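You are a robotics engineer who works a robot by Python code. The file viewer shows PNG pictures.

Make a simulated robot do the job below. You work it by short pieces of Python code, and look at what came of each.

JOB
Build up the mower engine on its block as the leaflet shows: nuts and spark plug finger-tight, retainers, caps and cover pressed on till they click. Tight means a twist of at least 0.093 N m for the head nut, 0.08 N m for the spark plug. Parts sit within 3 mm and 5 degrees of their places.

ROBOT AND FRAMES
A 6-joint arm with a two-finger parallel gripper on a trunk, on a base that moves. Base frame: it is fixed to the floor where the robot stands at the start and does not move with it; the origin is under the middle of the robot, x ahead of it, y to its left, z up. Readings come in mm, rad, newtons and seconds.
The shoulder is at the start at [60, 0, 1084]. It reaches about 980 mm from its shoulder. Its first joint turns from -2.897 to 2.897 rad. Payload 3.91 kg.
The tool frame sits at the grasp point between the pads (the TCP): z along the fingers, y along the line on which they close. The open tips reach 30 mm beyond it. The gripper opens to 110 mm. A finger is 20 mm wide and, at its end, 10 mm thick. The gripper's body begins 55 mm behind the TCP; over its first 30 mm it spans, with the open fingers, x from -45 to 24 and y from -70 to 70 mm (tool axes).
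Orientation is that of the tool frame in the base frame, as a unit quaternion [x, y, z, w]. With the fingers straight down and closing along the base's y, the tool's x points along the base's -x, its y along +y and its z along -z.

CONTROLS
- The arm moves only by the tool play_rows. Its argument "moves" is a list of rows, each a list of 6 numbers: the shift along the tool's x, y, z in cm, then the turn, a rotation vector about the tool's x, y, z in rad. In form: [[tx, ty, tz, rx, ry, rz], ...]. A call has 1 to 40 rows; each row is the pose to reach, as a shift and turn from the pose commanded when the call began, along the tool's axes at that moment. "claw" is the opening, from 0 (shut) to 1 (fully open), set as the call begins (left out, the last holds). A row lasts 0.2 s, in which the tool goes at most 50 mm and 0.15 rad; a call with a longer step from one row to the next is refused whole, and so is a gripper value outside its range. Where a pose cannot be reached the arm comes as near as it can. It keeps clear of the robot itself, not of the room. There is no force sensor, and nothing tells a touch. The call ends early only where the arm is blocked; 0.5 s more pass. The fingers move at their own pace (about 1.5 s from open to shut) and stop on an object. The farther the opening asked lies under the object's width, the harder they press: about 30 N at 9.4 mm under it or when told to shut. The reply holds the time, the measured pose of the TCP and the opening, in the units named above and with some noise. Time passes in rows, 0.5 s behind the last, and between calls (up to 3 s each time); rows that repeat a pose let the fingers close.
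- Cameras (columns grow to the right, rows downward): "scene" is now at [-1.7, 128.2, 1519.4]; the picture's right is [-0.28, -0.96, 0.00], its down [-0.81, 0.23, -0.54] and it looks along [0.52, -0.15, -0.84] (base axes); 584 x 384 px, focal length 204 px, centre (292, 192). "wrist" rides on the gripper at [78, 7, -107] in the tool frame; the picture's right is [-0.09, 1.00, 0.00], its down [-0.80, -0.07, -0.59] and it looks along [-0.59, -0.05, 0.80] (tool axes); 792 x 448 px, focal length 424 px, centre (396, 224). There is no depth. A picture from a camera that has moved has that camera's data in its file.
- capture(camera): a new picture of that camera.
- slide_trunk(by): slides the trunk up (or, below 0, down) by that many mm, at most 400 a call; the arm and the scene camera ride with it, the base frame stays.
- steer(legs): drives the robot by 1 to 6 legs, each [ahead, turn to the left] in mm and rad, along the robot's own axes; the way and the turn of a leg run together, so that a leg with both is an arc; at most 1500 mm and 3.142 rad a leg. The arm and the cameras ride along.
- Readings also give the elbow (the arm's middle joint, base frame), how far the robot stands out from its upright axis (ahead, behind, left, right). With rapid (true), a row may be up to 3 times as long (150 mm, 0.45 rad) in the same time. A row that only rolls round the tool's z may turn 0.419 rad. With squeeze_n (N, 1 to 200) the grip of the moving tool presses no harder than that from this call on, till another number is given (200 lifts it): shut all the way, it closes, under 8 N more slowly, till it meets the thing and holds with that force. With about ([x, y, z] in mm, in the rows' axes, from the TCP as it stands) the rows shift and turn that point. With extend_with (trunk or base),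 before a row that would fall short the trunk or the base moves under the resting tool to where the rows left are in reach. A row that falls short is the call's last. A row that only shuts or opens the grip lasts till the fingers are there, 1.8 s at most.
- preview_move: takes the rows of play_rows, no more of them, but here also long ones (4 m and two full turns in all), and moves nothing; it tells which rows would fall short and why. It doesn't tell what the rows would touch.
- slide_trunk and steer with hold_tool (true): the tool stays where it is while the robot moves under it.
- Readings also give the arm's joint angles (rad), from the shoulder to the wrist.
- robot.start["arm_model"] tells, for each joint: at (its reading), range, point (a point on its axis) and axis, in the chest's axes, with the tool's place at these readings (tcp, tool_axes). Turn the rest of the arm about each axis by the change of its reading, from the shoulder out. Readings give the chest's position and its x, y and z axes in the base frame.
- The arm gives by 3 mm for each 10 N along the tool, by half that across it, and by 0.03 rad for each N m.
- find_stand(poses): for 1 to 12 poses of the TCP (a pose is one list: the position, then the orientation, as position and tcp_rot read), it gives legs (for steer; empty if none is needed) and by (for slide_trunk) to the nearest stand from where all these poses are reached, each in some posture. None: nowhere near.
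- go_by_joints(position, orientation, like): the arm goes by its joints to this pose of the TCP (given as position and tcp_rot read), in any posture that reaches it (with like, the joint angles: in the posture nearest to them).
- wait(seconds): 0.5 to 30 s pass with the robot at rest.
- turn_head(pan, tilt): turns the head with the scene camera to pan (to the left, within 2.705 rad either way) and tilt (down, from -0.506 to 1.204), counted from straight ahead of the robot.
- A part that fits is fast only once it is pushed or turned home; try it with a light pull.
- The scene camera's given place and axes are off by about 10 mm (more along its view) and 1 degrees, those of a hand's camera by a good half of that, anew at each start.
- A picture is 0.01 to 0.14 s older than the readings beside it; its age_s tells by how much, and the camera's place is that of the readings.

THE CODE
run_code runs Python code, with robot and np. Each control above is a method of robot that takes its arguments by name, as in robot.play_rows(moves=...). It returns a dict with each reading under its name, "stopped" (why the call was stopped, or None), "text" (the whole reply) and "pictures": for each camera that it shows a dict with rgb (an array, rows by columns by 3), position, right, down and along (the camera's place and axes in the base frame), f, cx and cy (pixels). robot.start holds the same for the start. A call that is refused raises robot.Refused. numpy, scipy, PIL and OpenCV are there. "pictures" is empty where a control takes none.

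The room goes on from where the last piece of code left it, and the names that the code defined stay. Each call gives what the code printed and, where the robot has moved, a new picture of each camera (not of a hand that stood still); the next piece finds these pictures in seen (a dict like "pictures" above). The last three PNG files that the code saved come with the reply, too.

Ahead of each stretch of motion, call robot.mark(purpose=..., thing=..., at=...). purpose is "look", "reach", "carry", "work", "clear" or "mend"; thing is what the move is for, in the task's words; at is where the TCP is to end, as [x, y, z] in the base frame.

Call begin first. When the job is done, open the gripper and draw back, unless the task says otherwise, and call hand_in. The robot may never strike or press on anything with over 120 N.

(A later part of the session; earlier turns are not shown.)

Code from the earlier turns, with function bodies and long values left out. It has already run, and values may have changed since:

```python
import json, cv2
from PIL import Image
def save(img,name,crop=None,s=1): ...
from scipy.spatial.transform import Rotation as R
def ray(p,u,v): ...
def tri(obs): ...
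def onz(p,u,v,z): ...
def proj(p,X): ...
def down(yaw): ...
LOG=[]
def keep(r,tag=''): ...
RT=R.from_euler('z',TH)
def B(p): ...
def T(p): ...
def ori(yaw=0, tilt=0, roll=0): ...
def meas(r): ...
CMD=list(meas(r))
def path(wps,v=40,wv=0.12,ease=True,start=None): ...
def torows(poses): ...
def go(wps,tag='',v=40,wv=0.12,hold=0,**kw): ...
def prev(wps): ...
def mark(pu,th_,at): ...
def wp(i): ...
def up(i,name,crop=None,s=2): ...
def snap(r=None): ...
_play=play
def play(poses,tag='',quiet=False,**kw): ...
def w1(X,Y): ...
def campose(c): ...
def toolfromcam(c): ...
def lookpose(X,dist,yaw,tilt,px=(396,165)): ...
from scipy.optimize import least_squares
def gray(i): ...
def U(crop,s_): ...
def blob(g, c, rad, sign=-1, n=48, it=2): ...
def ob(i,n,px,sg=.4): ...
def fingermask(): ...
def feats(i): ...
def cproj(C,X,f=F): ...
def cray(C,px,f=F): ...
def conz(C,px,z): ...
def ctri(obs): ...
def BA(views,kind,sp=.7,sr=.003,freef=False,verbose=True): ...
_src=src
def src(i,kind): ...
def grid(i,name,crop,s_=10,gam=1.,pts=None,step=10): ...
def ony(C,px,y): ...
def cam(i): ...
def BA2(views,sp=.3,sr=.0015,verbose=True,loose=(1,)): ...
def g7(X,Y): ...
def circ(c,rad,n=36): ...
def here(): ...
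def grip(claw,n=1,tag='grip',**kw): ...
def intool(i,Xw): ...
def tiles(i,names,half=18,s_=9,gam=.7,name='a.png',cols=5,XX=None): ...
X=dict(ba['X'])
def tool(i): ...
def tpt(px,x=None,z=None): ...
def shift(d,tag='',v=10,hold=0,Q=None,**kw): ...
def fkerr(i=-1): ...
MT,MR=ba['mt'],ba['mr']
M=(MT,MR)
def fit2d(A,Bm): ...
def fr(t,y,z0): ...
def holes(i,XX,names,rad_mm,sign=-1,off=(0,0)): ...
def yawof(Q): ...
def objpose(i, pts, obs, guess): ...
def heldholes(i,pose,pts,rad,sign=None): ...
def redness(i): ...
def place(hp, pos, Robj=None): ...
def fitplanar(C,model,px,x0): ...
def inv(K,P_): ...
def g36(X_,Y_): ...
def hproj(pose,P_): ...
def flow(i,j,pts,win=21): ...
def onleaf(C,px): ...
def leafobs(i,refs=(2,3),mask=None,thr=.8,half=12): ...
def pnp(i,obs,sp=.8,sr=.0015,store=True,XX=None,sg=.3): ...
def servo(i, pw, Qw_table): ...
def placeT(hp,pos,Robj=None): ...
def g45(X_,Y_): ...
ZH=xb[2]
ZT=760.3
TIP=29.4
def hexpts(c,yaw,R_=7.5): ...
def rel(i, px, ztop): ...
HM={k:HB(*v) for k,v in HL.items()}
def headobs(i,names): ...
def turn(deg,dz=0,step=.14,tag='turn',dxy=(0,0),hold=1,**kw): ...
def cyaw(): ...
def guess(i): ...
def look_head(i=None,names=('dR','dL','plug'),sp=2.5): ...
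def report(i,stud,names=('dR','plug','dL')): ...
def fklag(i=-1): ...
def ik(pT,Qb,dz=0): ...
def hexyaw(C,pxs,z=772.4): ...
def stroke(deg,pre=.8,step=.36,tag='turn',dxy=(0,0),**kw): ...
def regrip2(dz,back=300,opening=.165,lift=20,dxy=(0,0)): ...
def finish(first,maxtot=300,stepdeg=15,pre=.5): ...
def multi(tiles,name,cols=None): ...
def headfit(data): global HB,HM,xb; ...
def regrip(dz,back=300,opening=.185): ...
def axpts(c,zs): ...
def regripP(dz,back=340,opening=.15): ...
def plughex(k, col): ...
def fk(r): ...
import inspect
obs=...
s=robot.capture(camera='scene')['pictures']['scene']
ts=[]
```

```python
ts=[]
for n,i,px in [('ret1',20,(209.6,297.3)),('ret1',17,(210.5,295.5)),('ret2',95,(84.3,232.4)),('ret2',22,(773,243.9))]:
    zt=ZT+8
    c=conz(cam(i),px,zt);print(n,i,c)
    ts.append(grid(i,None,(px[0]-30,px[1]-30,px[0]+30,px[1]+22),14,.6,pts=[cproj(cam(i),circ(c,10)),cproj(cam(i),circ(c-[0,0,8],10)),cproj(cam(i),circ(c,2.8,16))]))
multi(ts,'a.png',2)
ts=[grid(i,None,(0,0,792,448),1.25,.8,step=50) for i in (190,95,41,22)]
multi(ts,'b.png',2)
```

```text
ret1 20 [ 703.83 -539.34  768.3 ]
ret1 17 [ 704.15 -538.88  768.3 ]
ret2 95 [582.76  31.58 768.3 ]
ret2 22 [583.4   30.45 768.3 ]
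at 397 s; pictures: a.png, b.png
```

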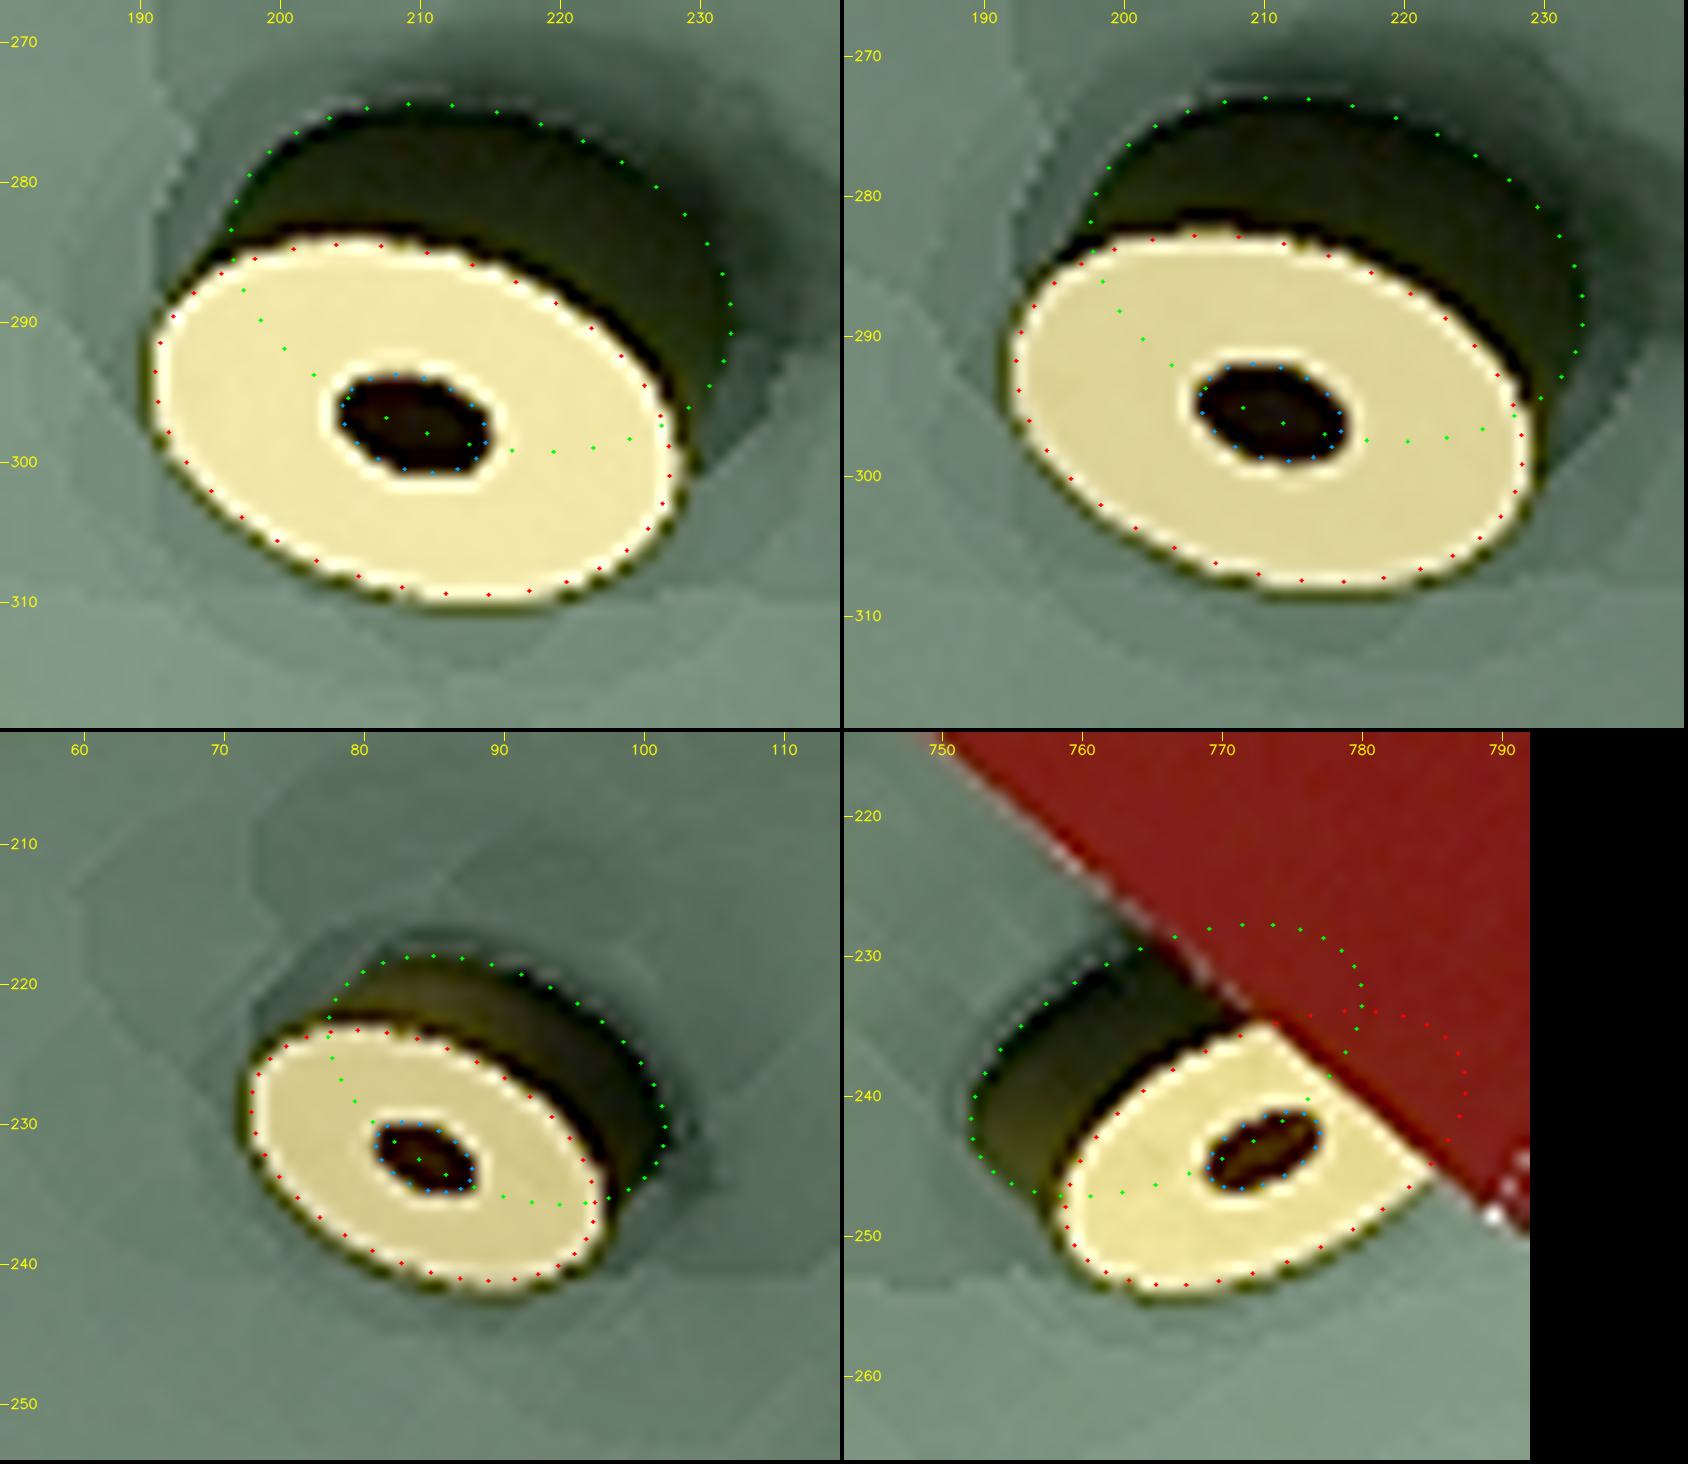

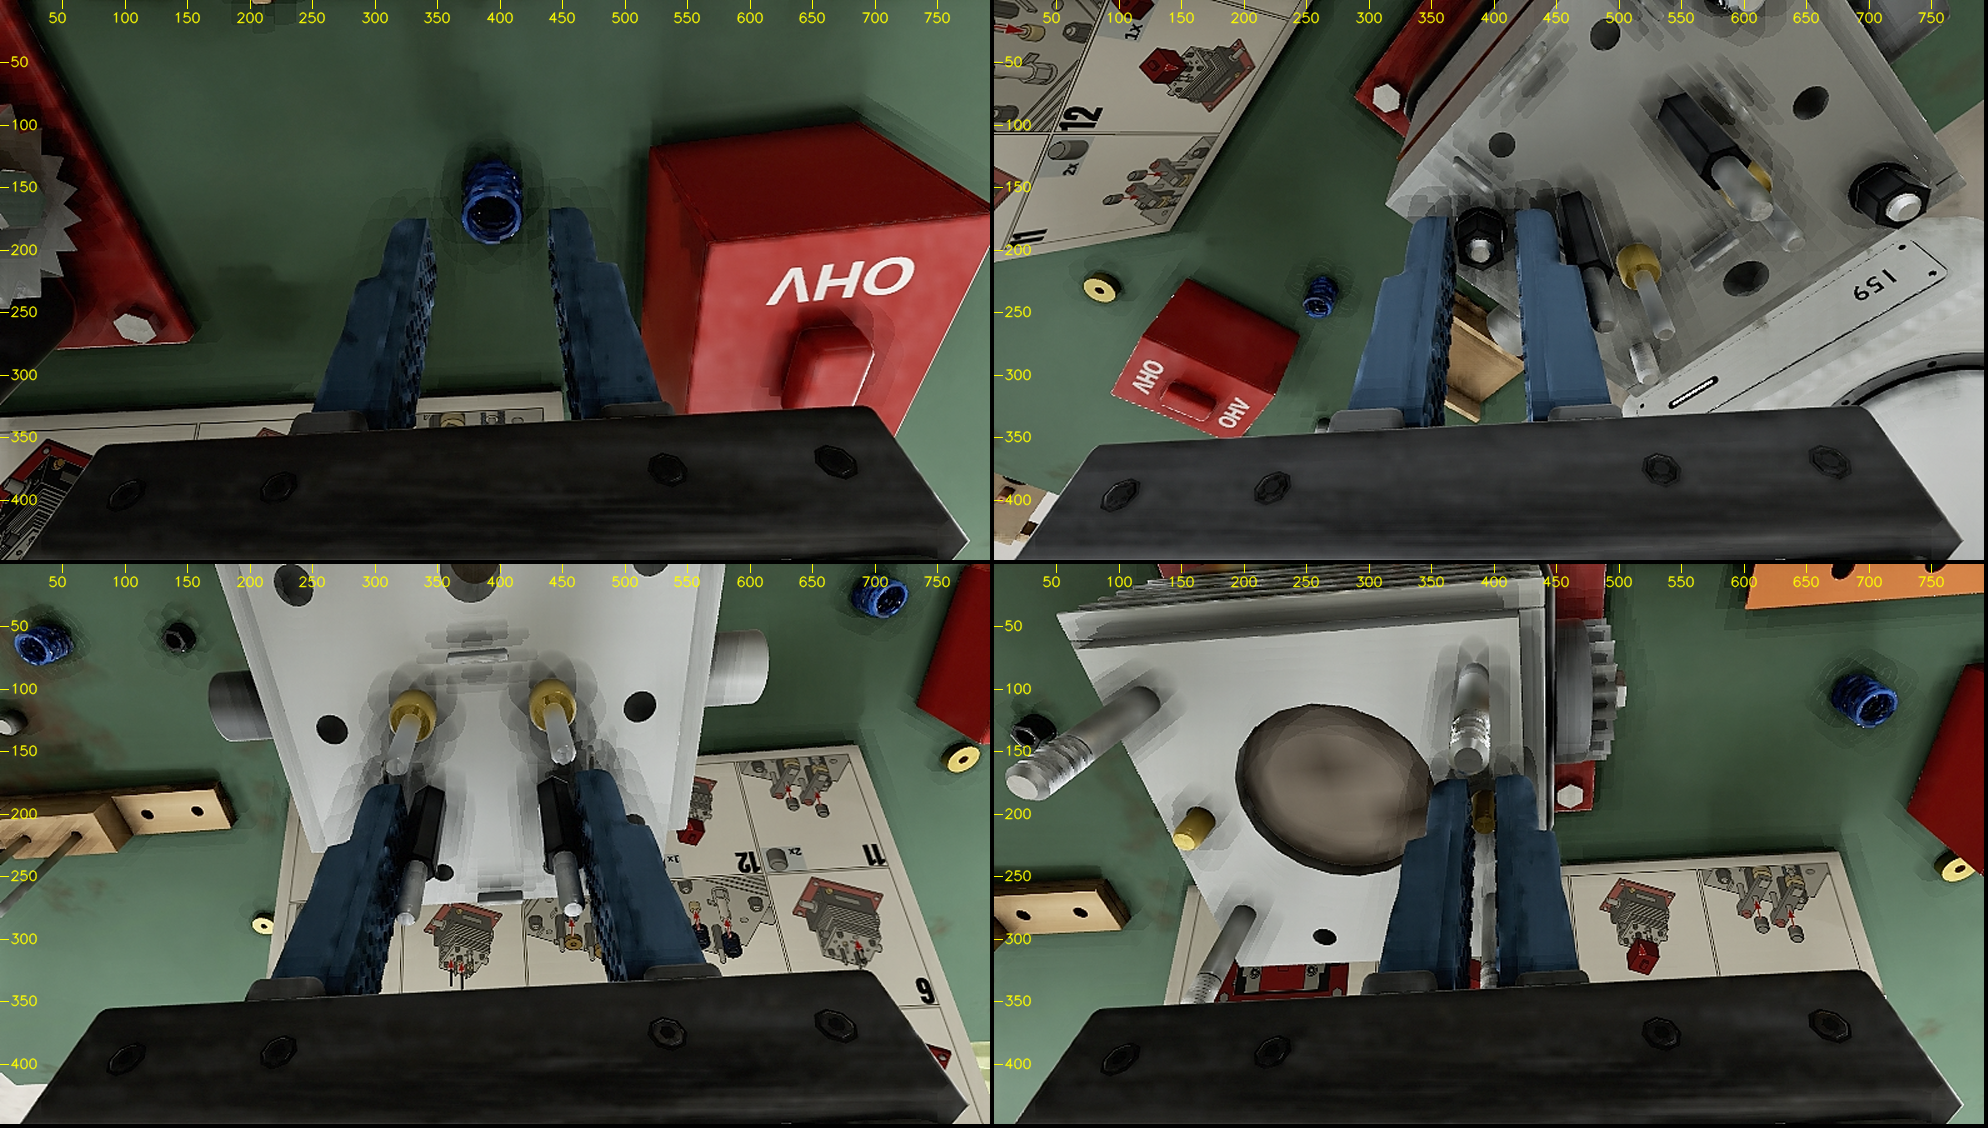

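```python
X['ret1']=np.array([704,-539.1,768.3]);X['ret2']=np.array([583,31,768.3])
a=conz(cam(190),(520,119),ZT);b=conz(cam(190),(684,98),ZT);print(a,b,np.linalg.norm(a-b))
for z in (820,825,830,835): print(z,conz(cam(190),(568,194),z))
ts=[grid(190,None,(500,80,792,360),3.3,.7,step=20),grid(95,None,(80,210,260,360),5.5,.7,step=20),grid(196,None,(680,20,792,200),5,.7,step=20)]
multi(ts,'a.png',2)
```

```text
[453.44 -15.91 760.3 ] [449.62  50.48 760.3 ] 66.49382730818714
820 [453.54 -14.85 820.  ]
825 [450.22 -16.95 825.  ]
830 [446.9  -19.06 830.  ]
835 [443.58 -21.17 835.  ]
at 397 s; pictures: a.png
```

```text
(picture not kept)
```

```python
def cpt(x,s):
    u,v,yaw,L,W,H=x;c,s_=np.cos(yaw),np.sin(yaw);a,b=s[0]*L/2,s[1]*W/2
    return np.array([u+c*a-s_*b,v+s_*a+c*b,ZT+s[2]*H])
co=[(190,(-1,-1,0),(520,117.5)),(190,(-1,1,0),(686,97)),(190,(-1,-1,1),(565,193)),
    (95,(1,-1,0),(153.5,222.8)),(95,(-1,-1,0),(244.7,268.3)),(95,(1,-1,1),(118.8,267.8)),(95,(-1,-1,1),(224.7,316.2)),(95,(1,1,1),(93,315.5)),
    (196,(-1,-1,0),(718,44.5)),(196,(1,-1,0),(689,142.5)),(196,(-1,-1,1),(770,64.8)),(196,(1,-1,1),(728.5,173.5))]
o=least_squares(lambda x:np.concatenate([cproj(cam(i),cpt(x,s))-px for i,s,px in co]),[495,20,.05,88,66,60])
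print(o.x,np.degrees(o.x[2]),np.round(o.fun,1));COV=o.x
for s in [(-1,-1,1),(-1,1,1),(1,-1,1),(1,1,1)]: print(cpt(COV,s))
# knob
cz=ZT+COV[5]
print('knob',[conz(cam(95),px,cz+z).round(1).tolist() for px in [(133,323),(168,337)] for z in (6,8,10)])
print('knob190',[conz(cam(190),px,cz+z).round(1).tolist() for px in [(699,281)] for z in (6,8,10)])
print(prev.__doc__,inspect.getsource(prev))
```

```text
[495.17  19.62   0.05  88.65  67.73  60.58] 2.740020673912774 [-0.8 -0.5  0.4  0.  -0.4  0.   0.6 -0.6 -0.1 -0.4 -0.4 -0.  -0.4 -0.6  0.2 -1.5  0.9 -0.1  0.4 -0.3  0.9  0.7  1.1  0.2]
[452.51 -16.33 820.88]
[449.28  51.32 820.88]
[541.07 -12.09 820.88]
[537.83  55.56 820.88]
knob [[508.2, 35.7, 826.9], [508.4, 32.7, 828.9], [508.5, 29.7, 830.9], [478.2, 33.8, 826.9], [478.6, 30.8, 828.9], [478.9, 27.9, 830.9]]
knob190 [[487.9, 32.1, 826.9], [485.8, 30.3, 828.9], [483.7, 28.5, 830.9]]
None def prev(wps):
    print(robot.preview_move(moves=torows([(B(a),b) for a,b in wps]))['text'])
at 397 s; pictures: none, as the robot has not moved
```

```python
X['ret2']=np.array([583,31,768.3])
t=np.array([583,31,ZT+TIP+22])
mark('reach','retainer',[583,31,ZT+TIP+1.5])
r=go([([445,-215,1028],ori(-8)),([500,-90,985],ori(-25)),([565,12,905],ori(-42)),([583,31,860],ori(-45)),(t,ori(-45))],'pre ret2',v=45,claw=.30)
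i=len(LOG)-1;print(i,fkerr(i))
px=cproj(cam(i),X['ret2']);print(px)
grid(i,'a.png',(px[0]-80,px[1]-60,px[0]+80,px[1]+70),8,.8,pts=[cproj(cam(i),circ(X['ret2'],10.2)),cproj(cam(i),circ(X['ret2']-[0,0,8],10.2))]);
```

```text
[197] pre ret2 t=400.2 T=[583.89  29.   810.4 ] err=[ 0.89 -2.   -1.3 ] rerr=[ 0.78 -2.72 -4.68] w=33.2 q=[-0.564, 0.785, 0.0, 1.475, -0.002, 0.88, 1.33] stop=None
197 (array([-0.05, -1.96, -0.61]), array([-0.58, -2.19, -2.7 ]))
[392.41 174.53]
at 400 s; pictures: scene, wrist, a.png
```

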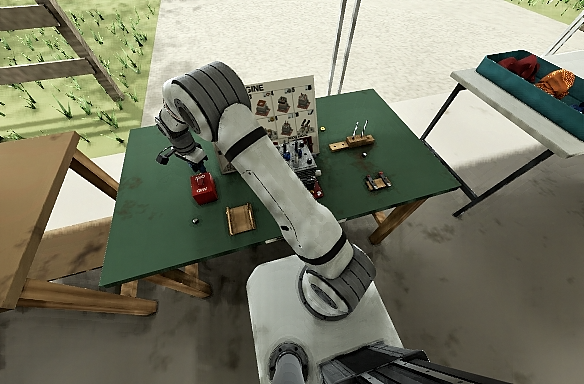

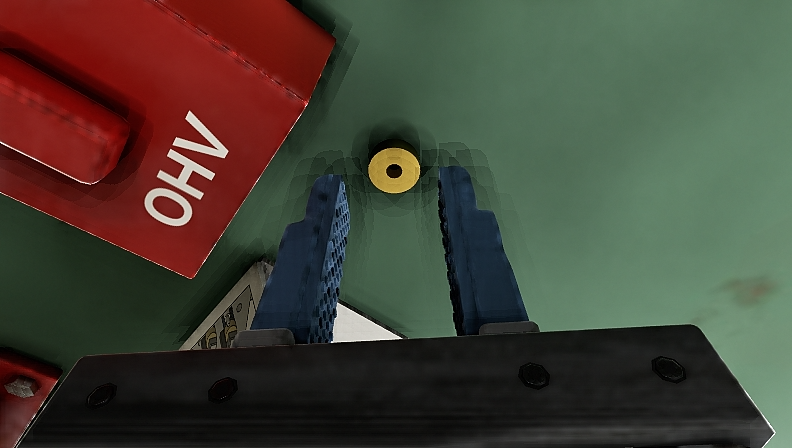

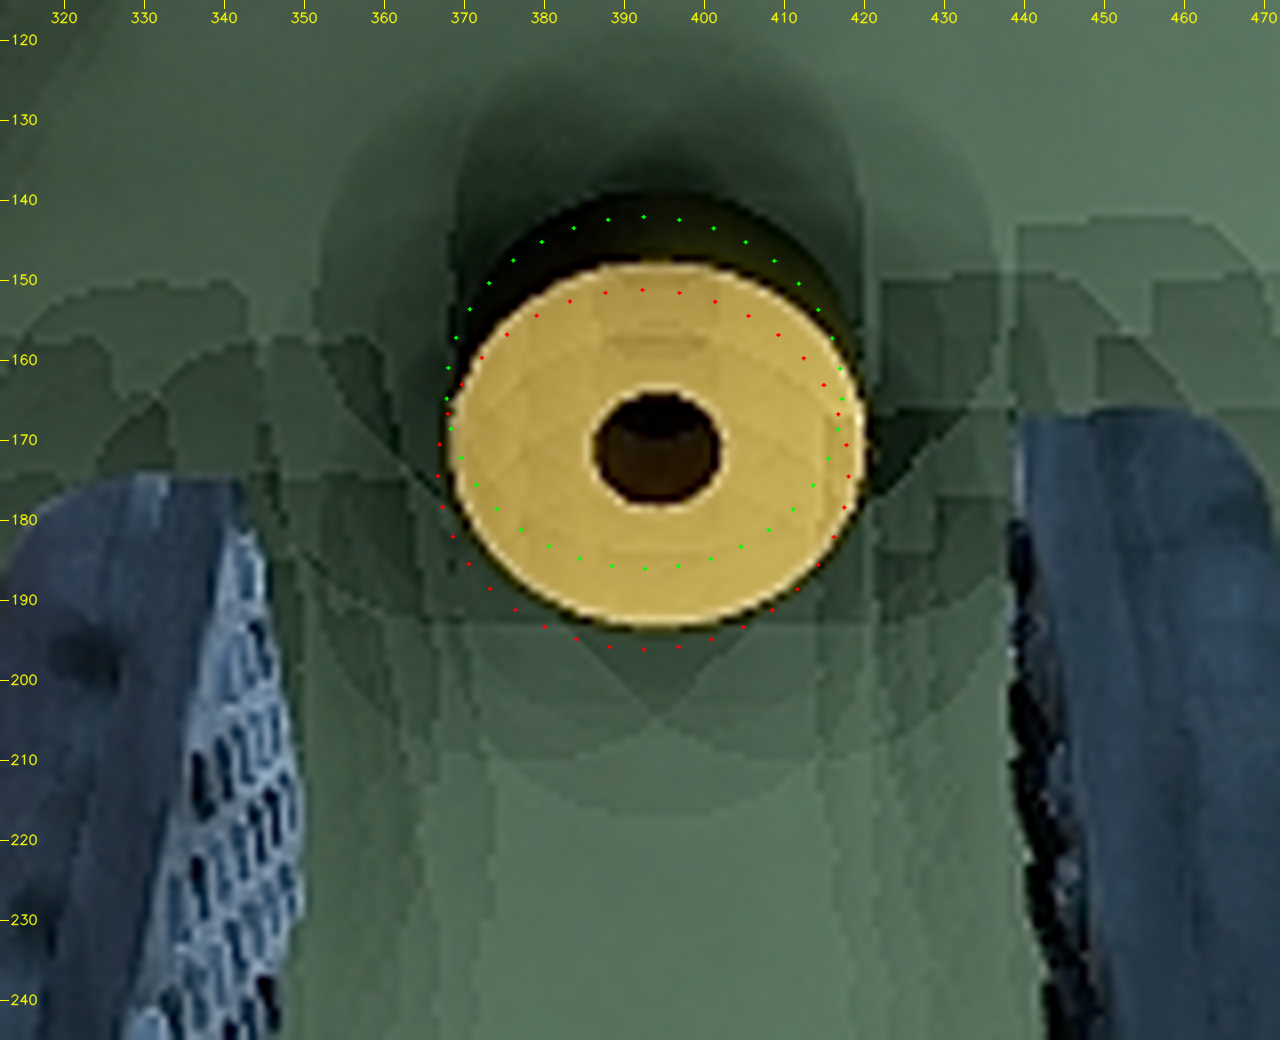

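```python
c,_=blob(gray(197),(394.2,171.2),7.5);print(c,_)
t=rel(197,c,768.3+.6);print(t)
t[2]=ZT+TIP+2.2
r=go([(t,ori(-45))],'down ret2',v=12)
print(fkerr())
r=grip(0,squeeze_n=200)
i=len(LOG)-1;print(i,fkerr(i))
def inhand(i,ztop,rad,h,name='a.png',xy=(0,0),hole=None,crop=(330,130,460,250),s=9,gam=.7):
    pts=[cproj(M,circ([xy[0],xy[1],ztop],rad)),cproj(M,circ([xy[0],xy[1],ztop+h],rad))]
    if hole: pts.append(cproj(M,circ([xy[0],xy[1],ztop],hole,16)))
    return grid(i,name,crop,s,gam,pts=pts)
inhand(i,TIP+2.2-8,10.3,8,hole=3.1);
```

```text
[394.2  171.19] (14.216609954833984, 15.959587097167969)
[582.36  32.87 768.9 ]
[198] down ret2 t=400.9 T=[582.66  31.23 790.3 ] err=[ 0.3  -1.64 -1.6 ] rerr=[ 0.78 -2.72 -0.84] w=33.2 q=[-0.569, 0.815, 0.0, 1.477, -0.002, 0.845, 1.333] stop=None
(array([ 0.19, -0.44, -0.  ]), array([ 1.03, -4.73, -0.64]))
[199] grip t=401.7 T=[582.66  31.23 790.4 ] err=[ 0.3  -1.64 -1.5 ] rerr=[ 0.78 -2.72 -0.84] w=18.7 q=[-0.569, 0.815, 0.0, 1.478, -0.002, 0.845, 1.333] stop=None
199 (array([-0.18, -0.65, -0.31]), array([ 0.57, -3.83, -0.64]))
at 402 s; pictures: scene, wrist, a.png
```

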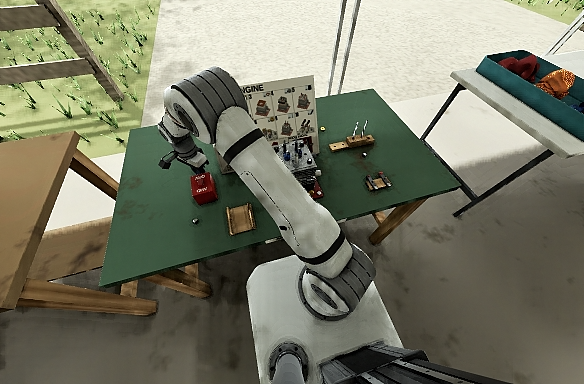

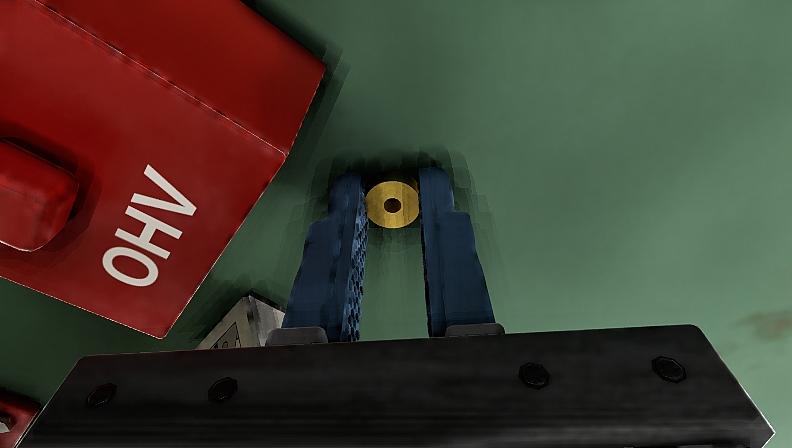

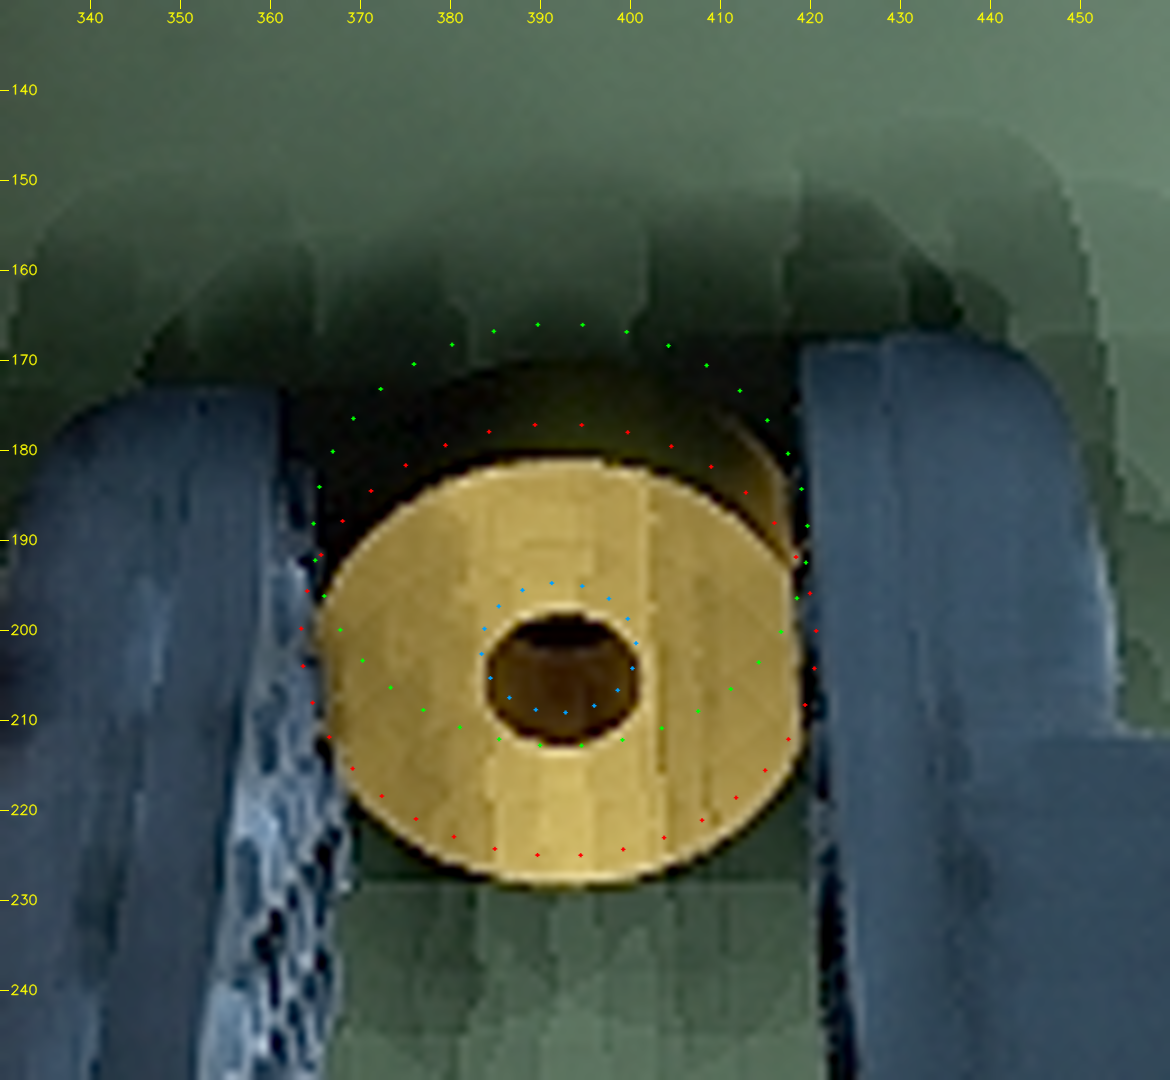

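```python
c2,sz=blob(gray(199),(392.5,205.5),8);print(c2,sz)
def camk(i,kind):
    p,Q=src(i,kind);return p+Q.apply(MT),Q*MR
for kind in ('cmd','mix','fk'):
    x,e=ctri([(camk(197,kind),c),(camk(199,kind),c2)]);p,Q=src(199,kind);print(kind,x,e,Q.inv().apply(x-p))
for z in (22,22.6,23.2,23.6): print(tpt(c2,z=z))
RZ=22.9;rt=tpt(c2,z=RZ)
S=HM['stemL']
def toolpos(target,ptool,Q): return np.asarray(target)-(RT.inv()*Q).apply(ptool)
t=toolpos(S+[0,0,4],rt+[0,0,8],ori(0));print(t)
mark('carry','retainer',toolpos([S[0],S[1],ZH+24],rt+[0,0,8],ori(0)))
p,_=here()
r=go([([583,32,850],ori(-45)),([565,12,910],ori(-42)),([500,-90,1000],ori(-22)),([435,-215,1022],ori(-4)),([t[0],t[1]+8,1014],ori(0)),(t+[0,0,8],ori(0)),(t,ori(0))],'ret2 above',v=42)
i=len(LOG)-1;print(fkerr(i))
p,Q=look_head(i,names=('dL','dR'),sp=1.2)
print('ret bottom',p+Q.apply(rt+[0,0,8])-S)
inhand(i,RZ,10.3,8,hole=3.1,xy=rt[:2],crop=(320,100,470,250),s=8);
```

```text
[392.55 205.54] (14.84464168548584, 17.42000389099121)
cmd [578.65  37.5  779.41] [[0.4, 0.0], [-0.4, -0.0]] [ 5.9   0.64 12.49]
mix [578.8   37.39 779.18] [[0.4, 0.0], [-0.4, -0.0]] [ 5.75  0.64 12.71]
fk [583.23  30.56 769.95] [[1.3, 0.0], [-1.4, -0.0]] [ 0.18 -0.29 21.13]
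[-0.44  0.14 22.  ]
[-0.84  0.1  22.6 ]
[-1.24  0.06 23.2 ]
[-1.51  0.03 23.6 ]
[ 425.91 -282.77  998.  ]
[200] ret2 above t=405.1 T=[ 425.68 -283.73  997.6 ] err=[-0.23 -0.97 -0.4 ] rerr=[-3.97  0.45 -0.5 ] w=18.7 q=[-0.04, 0.003, 0.0, 2.121, -0.003, 1.018, 0.021] stop=None
(array([-0.64, -1.07,  0.59]), array([-2.62,  0.48, -2.81]))
pnp[200] p=[ 425.61 -283.45  998.15] d=[-0.3  -0.69  0.15 -0.37  0.03  0.53] n=2 med=0.05 res=[-0.  -0.1 -0.   0.1]
pnp[200] p=[ 425.61 -283.45  998.14] d=[-0.3  -0.69  0.14 -0.34  0.03  0.48] n=2 med=0.04 res=[-0.  -0.1 -0.   0.1]
ret bottom [-0.32 -0.78  4.14]
at 405 s; pictures: scene, wrist, a.png
```

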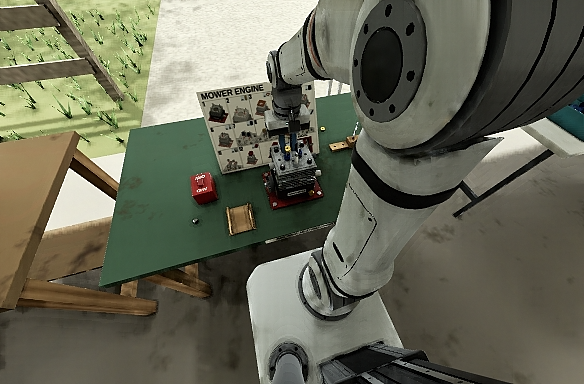

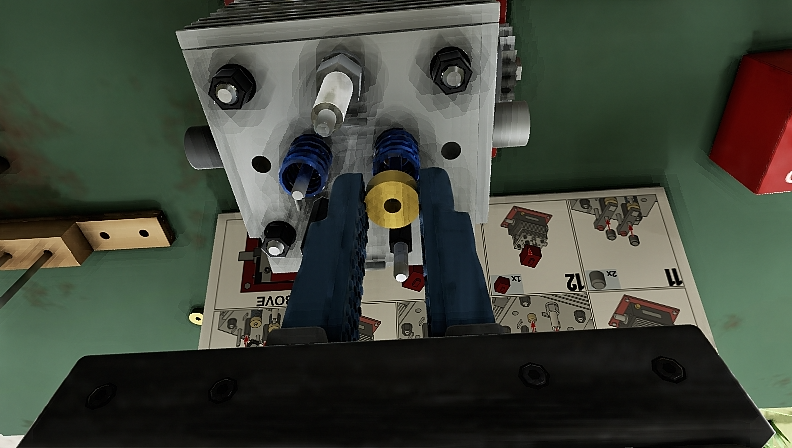

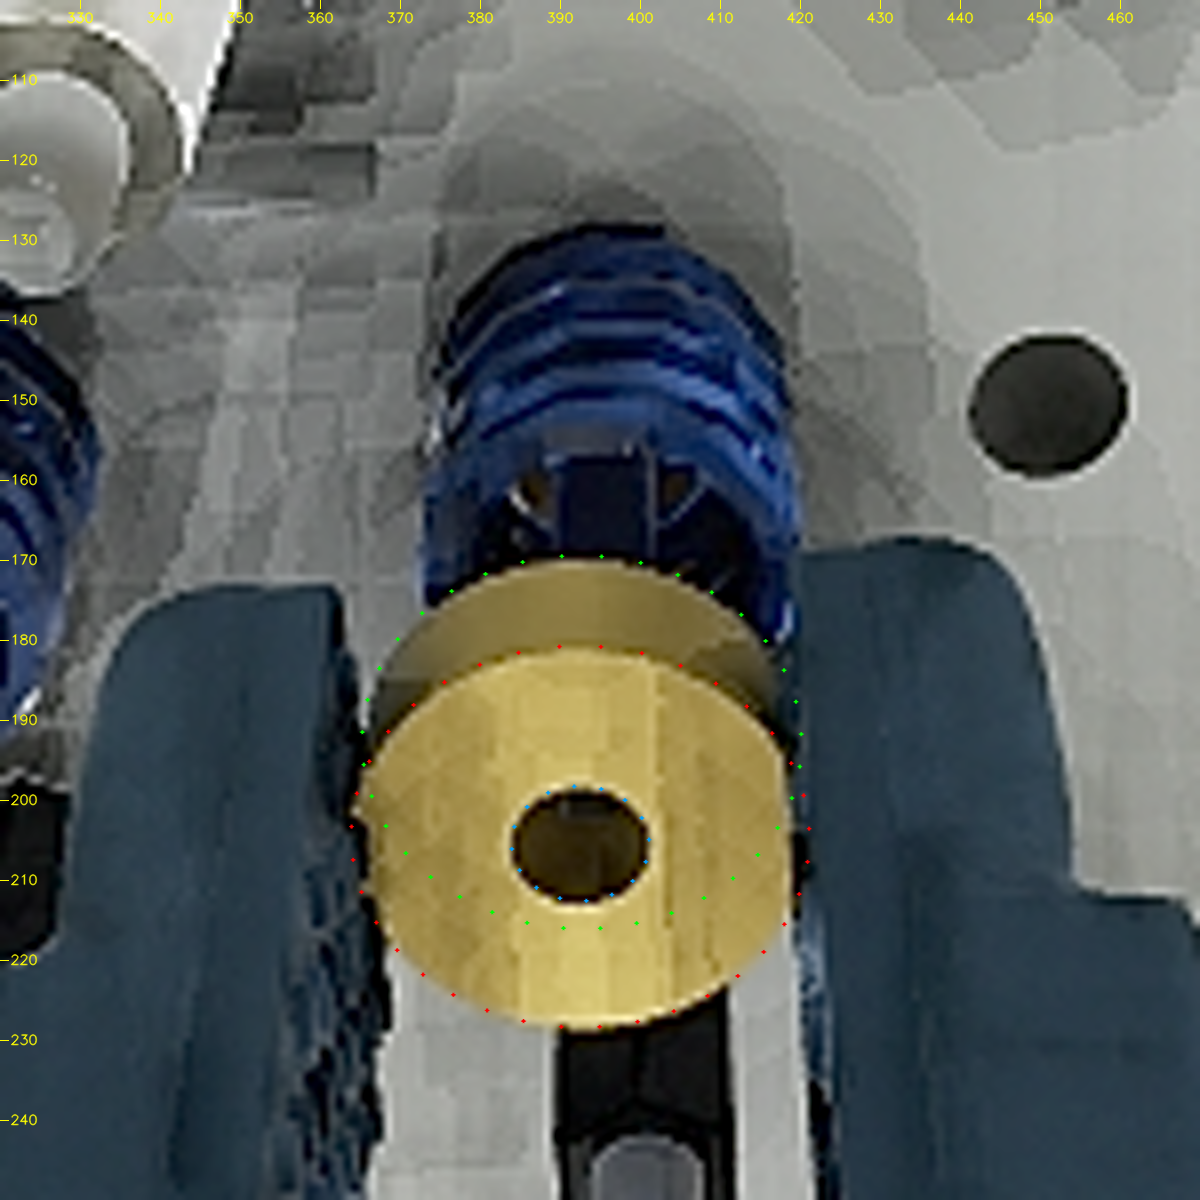

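```python
pc,_=here()
d=S-(p+Q.apply(rt+[0,0,8]));print(d)
t1=pc+[d[0],d[1],-2.5];t2=pc+[d[0],d[1],d[2]-10.6]
r=go([(t1,ori(0)),(t2,ori(0))],'ret2 on stem',v=4)
i=len(LOG)-1;print(fkerr(i))
p,Q=look_head(i,names=('dL','dR'),sp=1.2)
print('ret bottom',p+Q.apply(rt+[0,0,8])-[S[0],S[1],ZH],'dz',p[2]-here()[0][2])
grid(i,'a.png',(320,100,470,250),8,.7,pts=[cproj(M,circ(rt,10.3)),cproj(cam(i),circ(S,2.0,12))]);
```

```text
[ 0.32  0.78 -4.14]
[201] ret2 on stem t=406.5 T=[ 426.18 -282.92  983.3 ] err=[-0.05 -0.94  0.03] rerr=[-3.97  0.45 -0.5 ] w=18.7 q=[-0.044, 0.023, 0.0, 2.142, -0.003, 0.977, 0.024] stop=None
(array([ 0.07, -0.33,  0.98]), array([-2.53,  0.26, -1.7 ]))
pnp[201] p=[ 426.46 -282.41  983.97] d=[ 0.23 -0.42  0.7   0.04 -0.03 -0.23] n=2 med=0.02 res=[ 0.  0. -0. -0.]
pnp[201] p=[ 426.46 -282.41  983.96] d=[ 0.23 -0.43  0.7   0.04 -0.03 -0.23] n=2 med=0.02 res=[ 0.  0. -0. -0.]
ret bottom [ 0.54  0.28 26.06] dz 0.6952146462323299
at 407 s; pictures: scene, wrist, a.png
```

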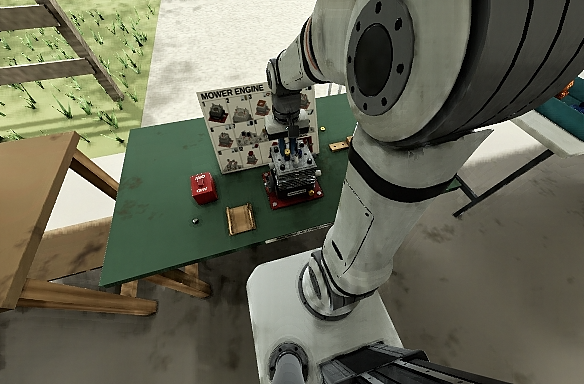

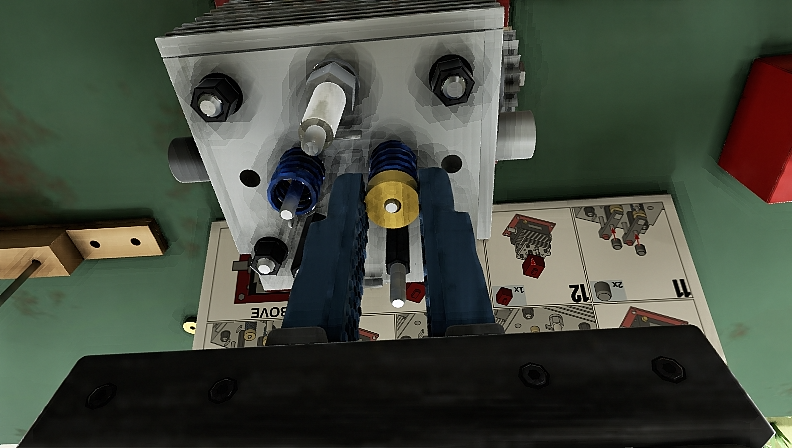

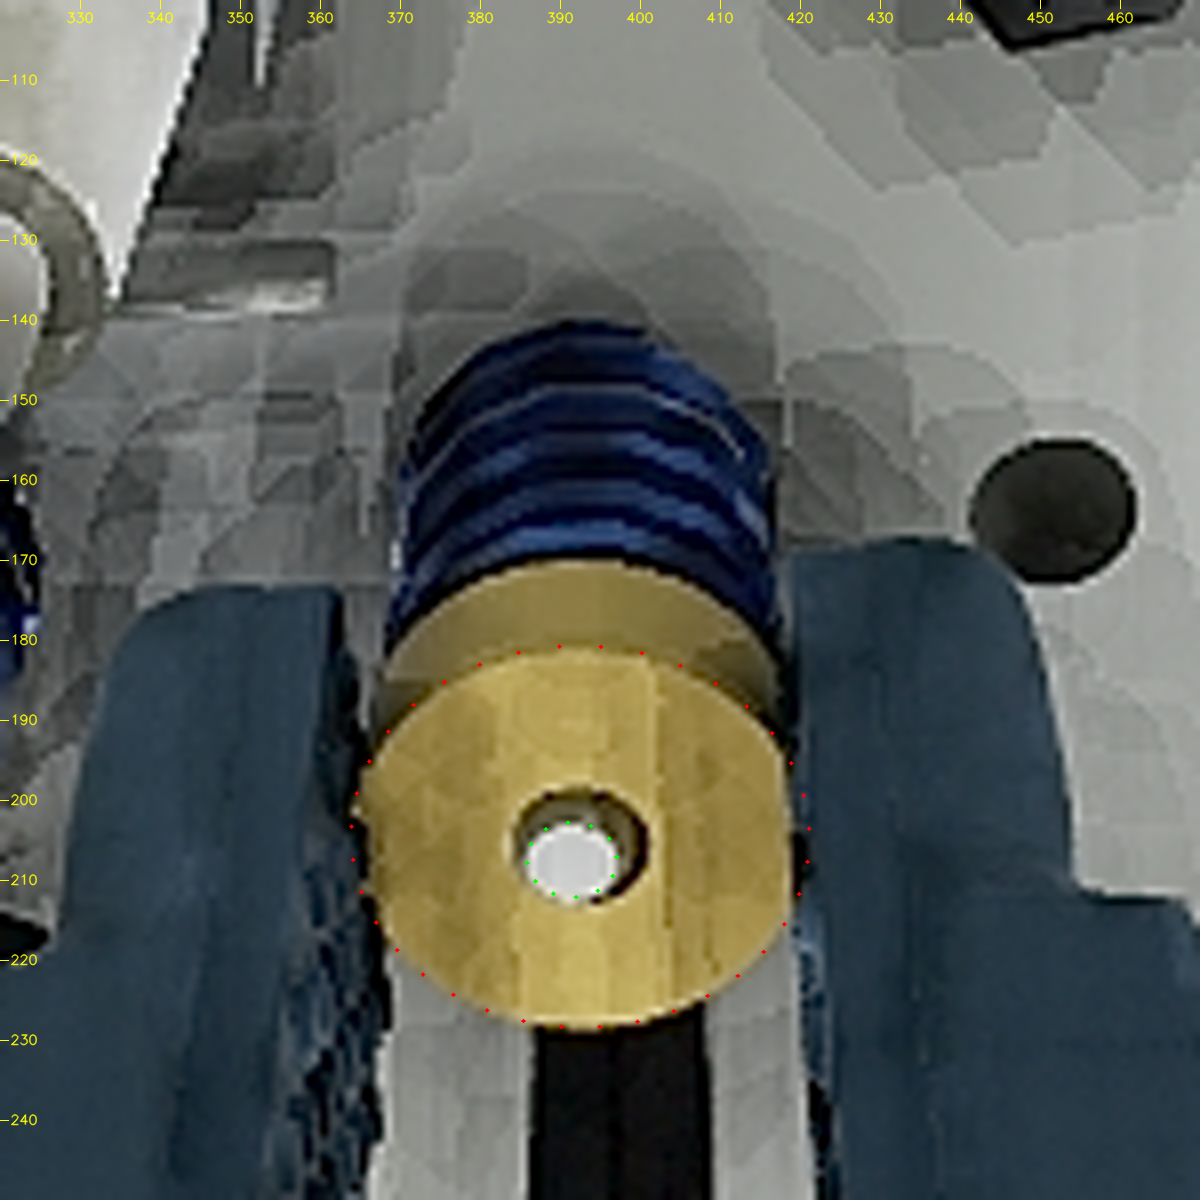

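```python
import io,contextlib
def meas(i,S,rt,h=8,names=('dL','dR'),blobpx=None):
    with contextlib.redirect_stdout(io.StringIO()): p,Q=look_head(i,names=names,sp=3)
    b=p+Q.apply(rt+[0,0,h])-[S[0],S[1],ZH]
    dz=p[2]-T(LOG[i][1]['cmd'][0])[2]
    print(f'  [{i}] part bottom {b}  dz={dz:.2f}  fk={fkerr(i)[0]} w={LOG[i][1]["width"]}')
    return b,dz
pc,_=here()
mark('work','retainer',pc-[0,0,2])
r=go([(pc+[-.3,-.2,-5.5],ori(0))],'press',v=2.5)
i=len(LOG)-1;meas(i,S,rt)
grid(i,'a.png',(320,100,470,250),8,.7,pts=[cproj(M,circ(rt,10.3)),cproj(cam(i),circ(S,2.0,12))]);
```

```text
Traceback (most recent call last):
  File "code116", line 10, in <module>
    r=go([(pc+[-.3,-.2,-5.5],ori(0))],'press',v=2.5)
  File "code7", line 46, in go
    return play(ps,tag,**kw)
  File "code9", line 10, in play
    r=_play(poses,tag,quiet,**kw);snap(r);return r
  File "code7", line 38, in play
    p,Q=meas(r)
        ~~~~^^^
TypeError: meas() missing 2 required positional arguments: 'S' and 'rt'
at 408 s; pictures: scene, wrist
```

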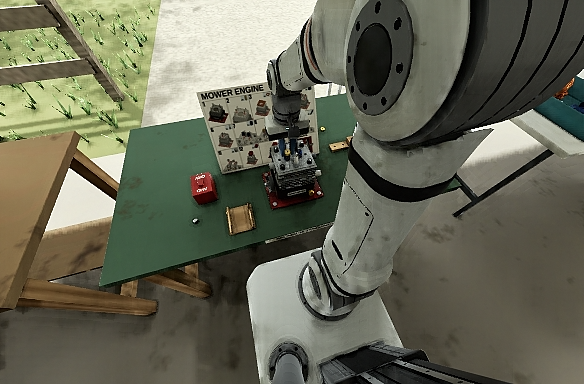

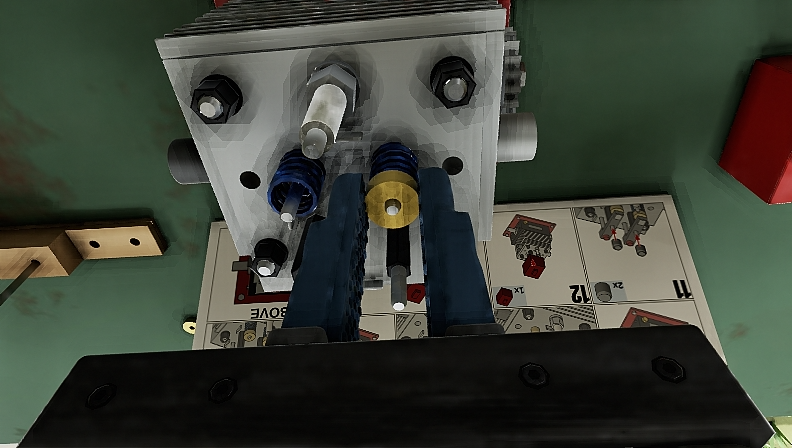

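```python
seat=meas
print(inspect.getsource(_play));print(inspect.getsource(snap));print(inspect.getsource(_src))
print(len(LOG),LOG[-1][0],LOG[-1][1].keys(),T(CMD[0]))
import linecache
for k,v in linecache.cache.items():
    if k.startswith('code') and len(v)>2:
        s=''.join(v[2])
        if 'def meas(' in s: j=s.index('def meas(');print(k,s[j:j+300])
```

```text
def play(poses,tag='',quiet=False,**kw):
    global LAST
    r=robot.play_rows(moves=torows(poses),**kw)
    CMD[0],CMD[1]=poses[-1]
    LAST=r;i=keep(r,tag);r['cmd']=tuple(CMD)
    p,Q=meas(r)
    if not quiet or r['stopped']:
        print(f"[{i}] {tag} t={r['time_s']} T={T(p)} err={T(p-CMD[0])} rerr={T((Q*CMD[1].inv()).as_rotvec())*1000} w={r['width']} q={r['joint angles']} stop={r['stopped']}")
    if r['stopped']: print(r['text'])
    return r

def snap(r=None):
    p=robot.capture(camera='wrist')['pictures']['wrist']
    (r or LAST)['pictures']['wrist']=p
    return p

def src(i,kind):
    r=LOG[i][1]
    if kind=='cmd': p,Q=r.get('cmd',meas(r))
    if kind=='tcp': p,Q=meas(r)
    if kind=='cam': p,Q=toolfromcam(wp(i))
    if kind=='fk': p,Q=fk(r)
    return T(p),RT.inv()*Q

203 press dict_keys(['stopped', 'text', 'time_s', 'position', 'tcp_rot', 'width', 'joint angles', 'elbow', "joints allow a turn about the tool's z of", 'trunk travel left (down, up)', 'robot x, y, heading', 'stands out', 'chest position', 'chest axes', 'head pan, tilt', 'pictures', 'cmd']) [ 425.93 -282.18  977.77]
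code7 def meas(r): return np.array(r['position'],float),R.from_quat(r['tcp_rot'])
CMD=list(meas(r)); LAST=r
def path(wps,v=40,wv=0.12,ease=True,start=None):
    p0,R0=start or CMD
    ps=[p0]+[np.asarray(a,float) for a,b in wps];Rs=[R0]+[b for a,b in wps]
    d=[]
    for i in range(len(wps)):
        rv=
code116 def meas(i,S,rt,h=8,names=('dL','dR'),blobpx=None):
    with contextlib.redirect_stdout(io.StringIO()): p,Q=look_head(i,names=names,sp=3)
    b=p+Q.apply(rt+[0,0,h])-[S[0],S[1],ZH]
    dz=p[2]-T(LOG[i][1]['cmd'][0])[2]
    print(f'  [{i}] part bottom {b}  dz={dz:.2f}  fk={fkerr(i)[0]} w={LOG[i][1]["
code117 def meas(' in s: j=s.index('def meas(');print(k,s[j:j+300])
at 408 s; pictures: none, as the robot has not moved
```

```python
def meas(r): return np.array(r['position'],float),R.from_quat(r['tcp_rot'])
snap(LOG[202][1])
for i in (200,201,202): seat(i,S,rt)
i=202
grid(i,'a.png',(320,100,470,250),8,.7,pts=[cproj(M,circ(rt,10.3)),cproj(cam(i),circ(S,2.0,12))]);
```

```text
[200] part bottom [-0.32 -0.79 40.25]  dz=0.15  fk=[-0.64 -1.07  0.59] w=18.7
  [201] part bottom [ 0.54  0.28 26.08]  dz=0.72  fk=[ 0.07 -0.33  0.98] w=18.7
  [202] part bottom [ 0.17 -0.05 24.92]  dz=5.06  fk=[ 0.66 -0.12  5.43] w=18.7
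at 408 s; pictures: a.png
```

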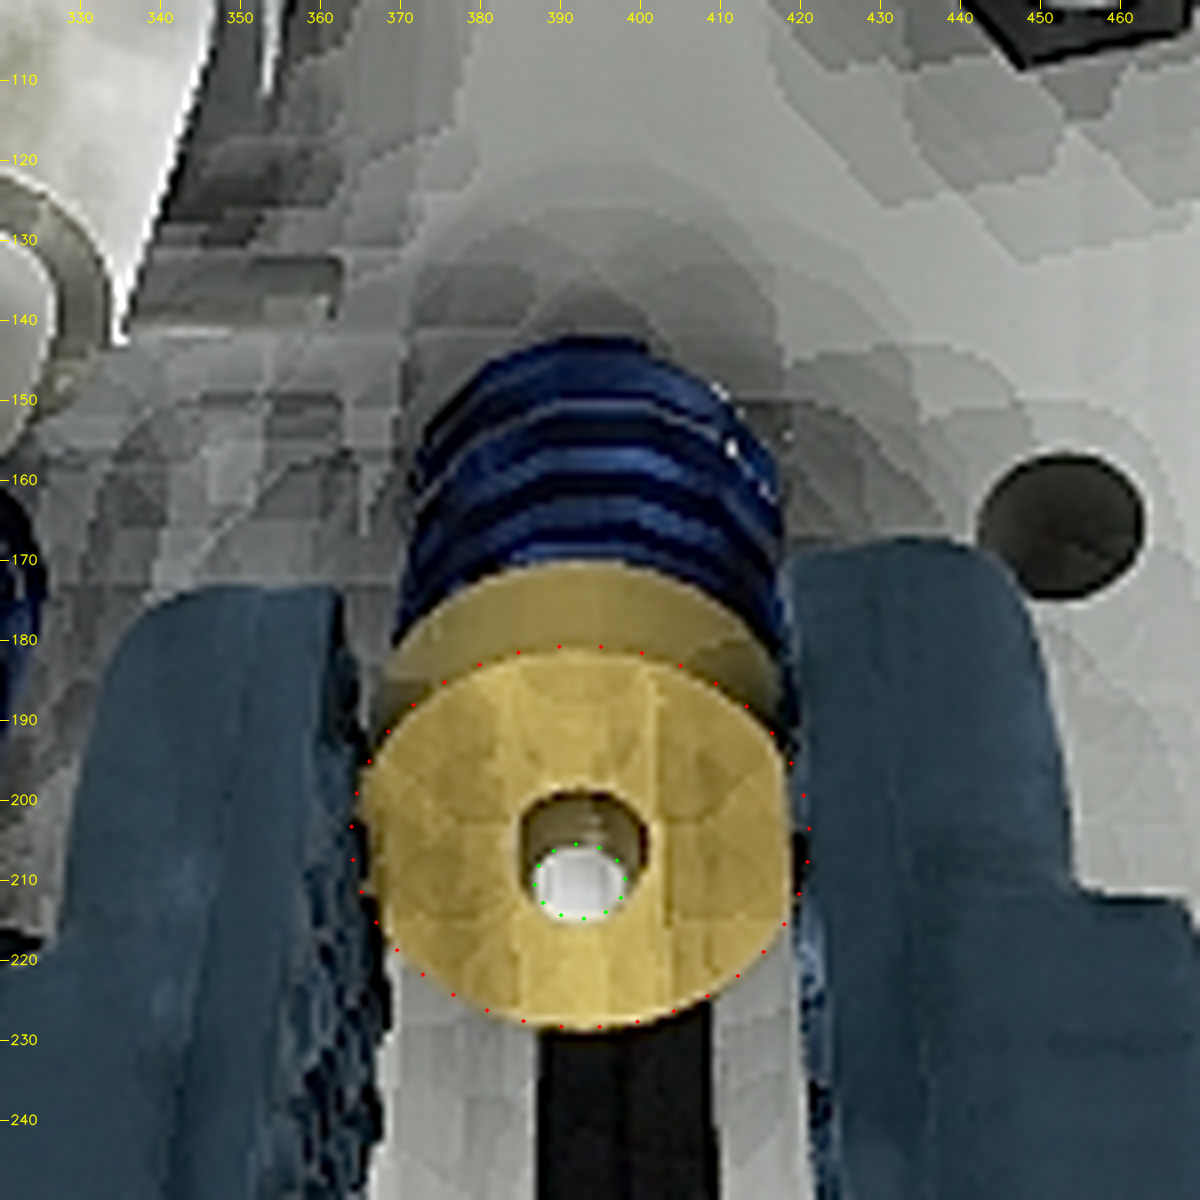

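```python
pc,_=here()
r=go([(pc+[0,0,-4],ori(0))],'press',v=2.5)
i=len(LOG)-1;seat(i,S,rt)
for k in (200,201,202,203):
    g=gray(k);print(k,blob(g,(392.5,205),25,sign=1))
grid(i,'a.png',(320,100,470,250),8,.7,pts=[cproj(M,circ(rt,10.3)),cproj(cam(i),circ(S,2.0,12))]);
```

```text
[203] press t=408.1 T=[ 426.92 -283.71  981.9 ] err=[ 0.99 -1.52  8.13] rerr=[-0.68 -5.96 -0.5 ] w=18.2 q=[-0.044, 0.026, 0.0, 2.147, -0.003, 0.965, 0.021] stop=None
  [203] part bottom [ 0.27 -0.02 24.33]  dz=8.46  fk=[ 0.95 -0.11  8.23] w=18.2
200 (array([392.16, 199.62]), (53.4963264465332, 59.59537124633789))
201 (array([392.12, 199.2 ]), (54.791358947753906, 59.49116897583008))
202 (array([392.54, 199.6 ]), (53.743690490722656, 60.495548248291016))
203 (array([391.9 , 200.07]), (54.36402130126953, 60.03305435180664))
at 408 s; pictures: scene, wrist, a.png
```

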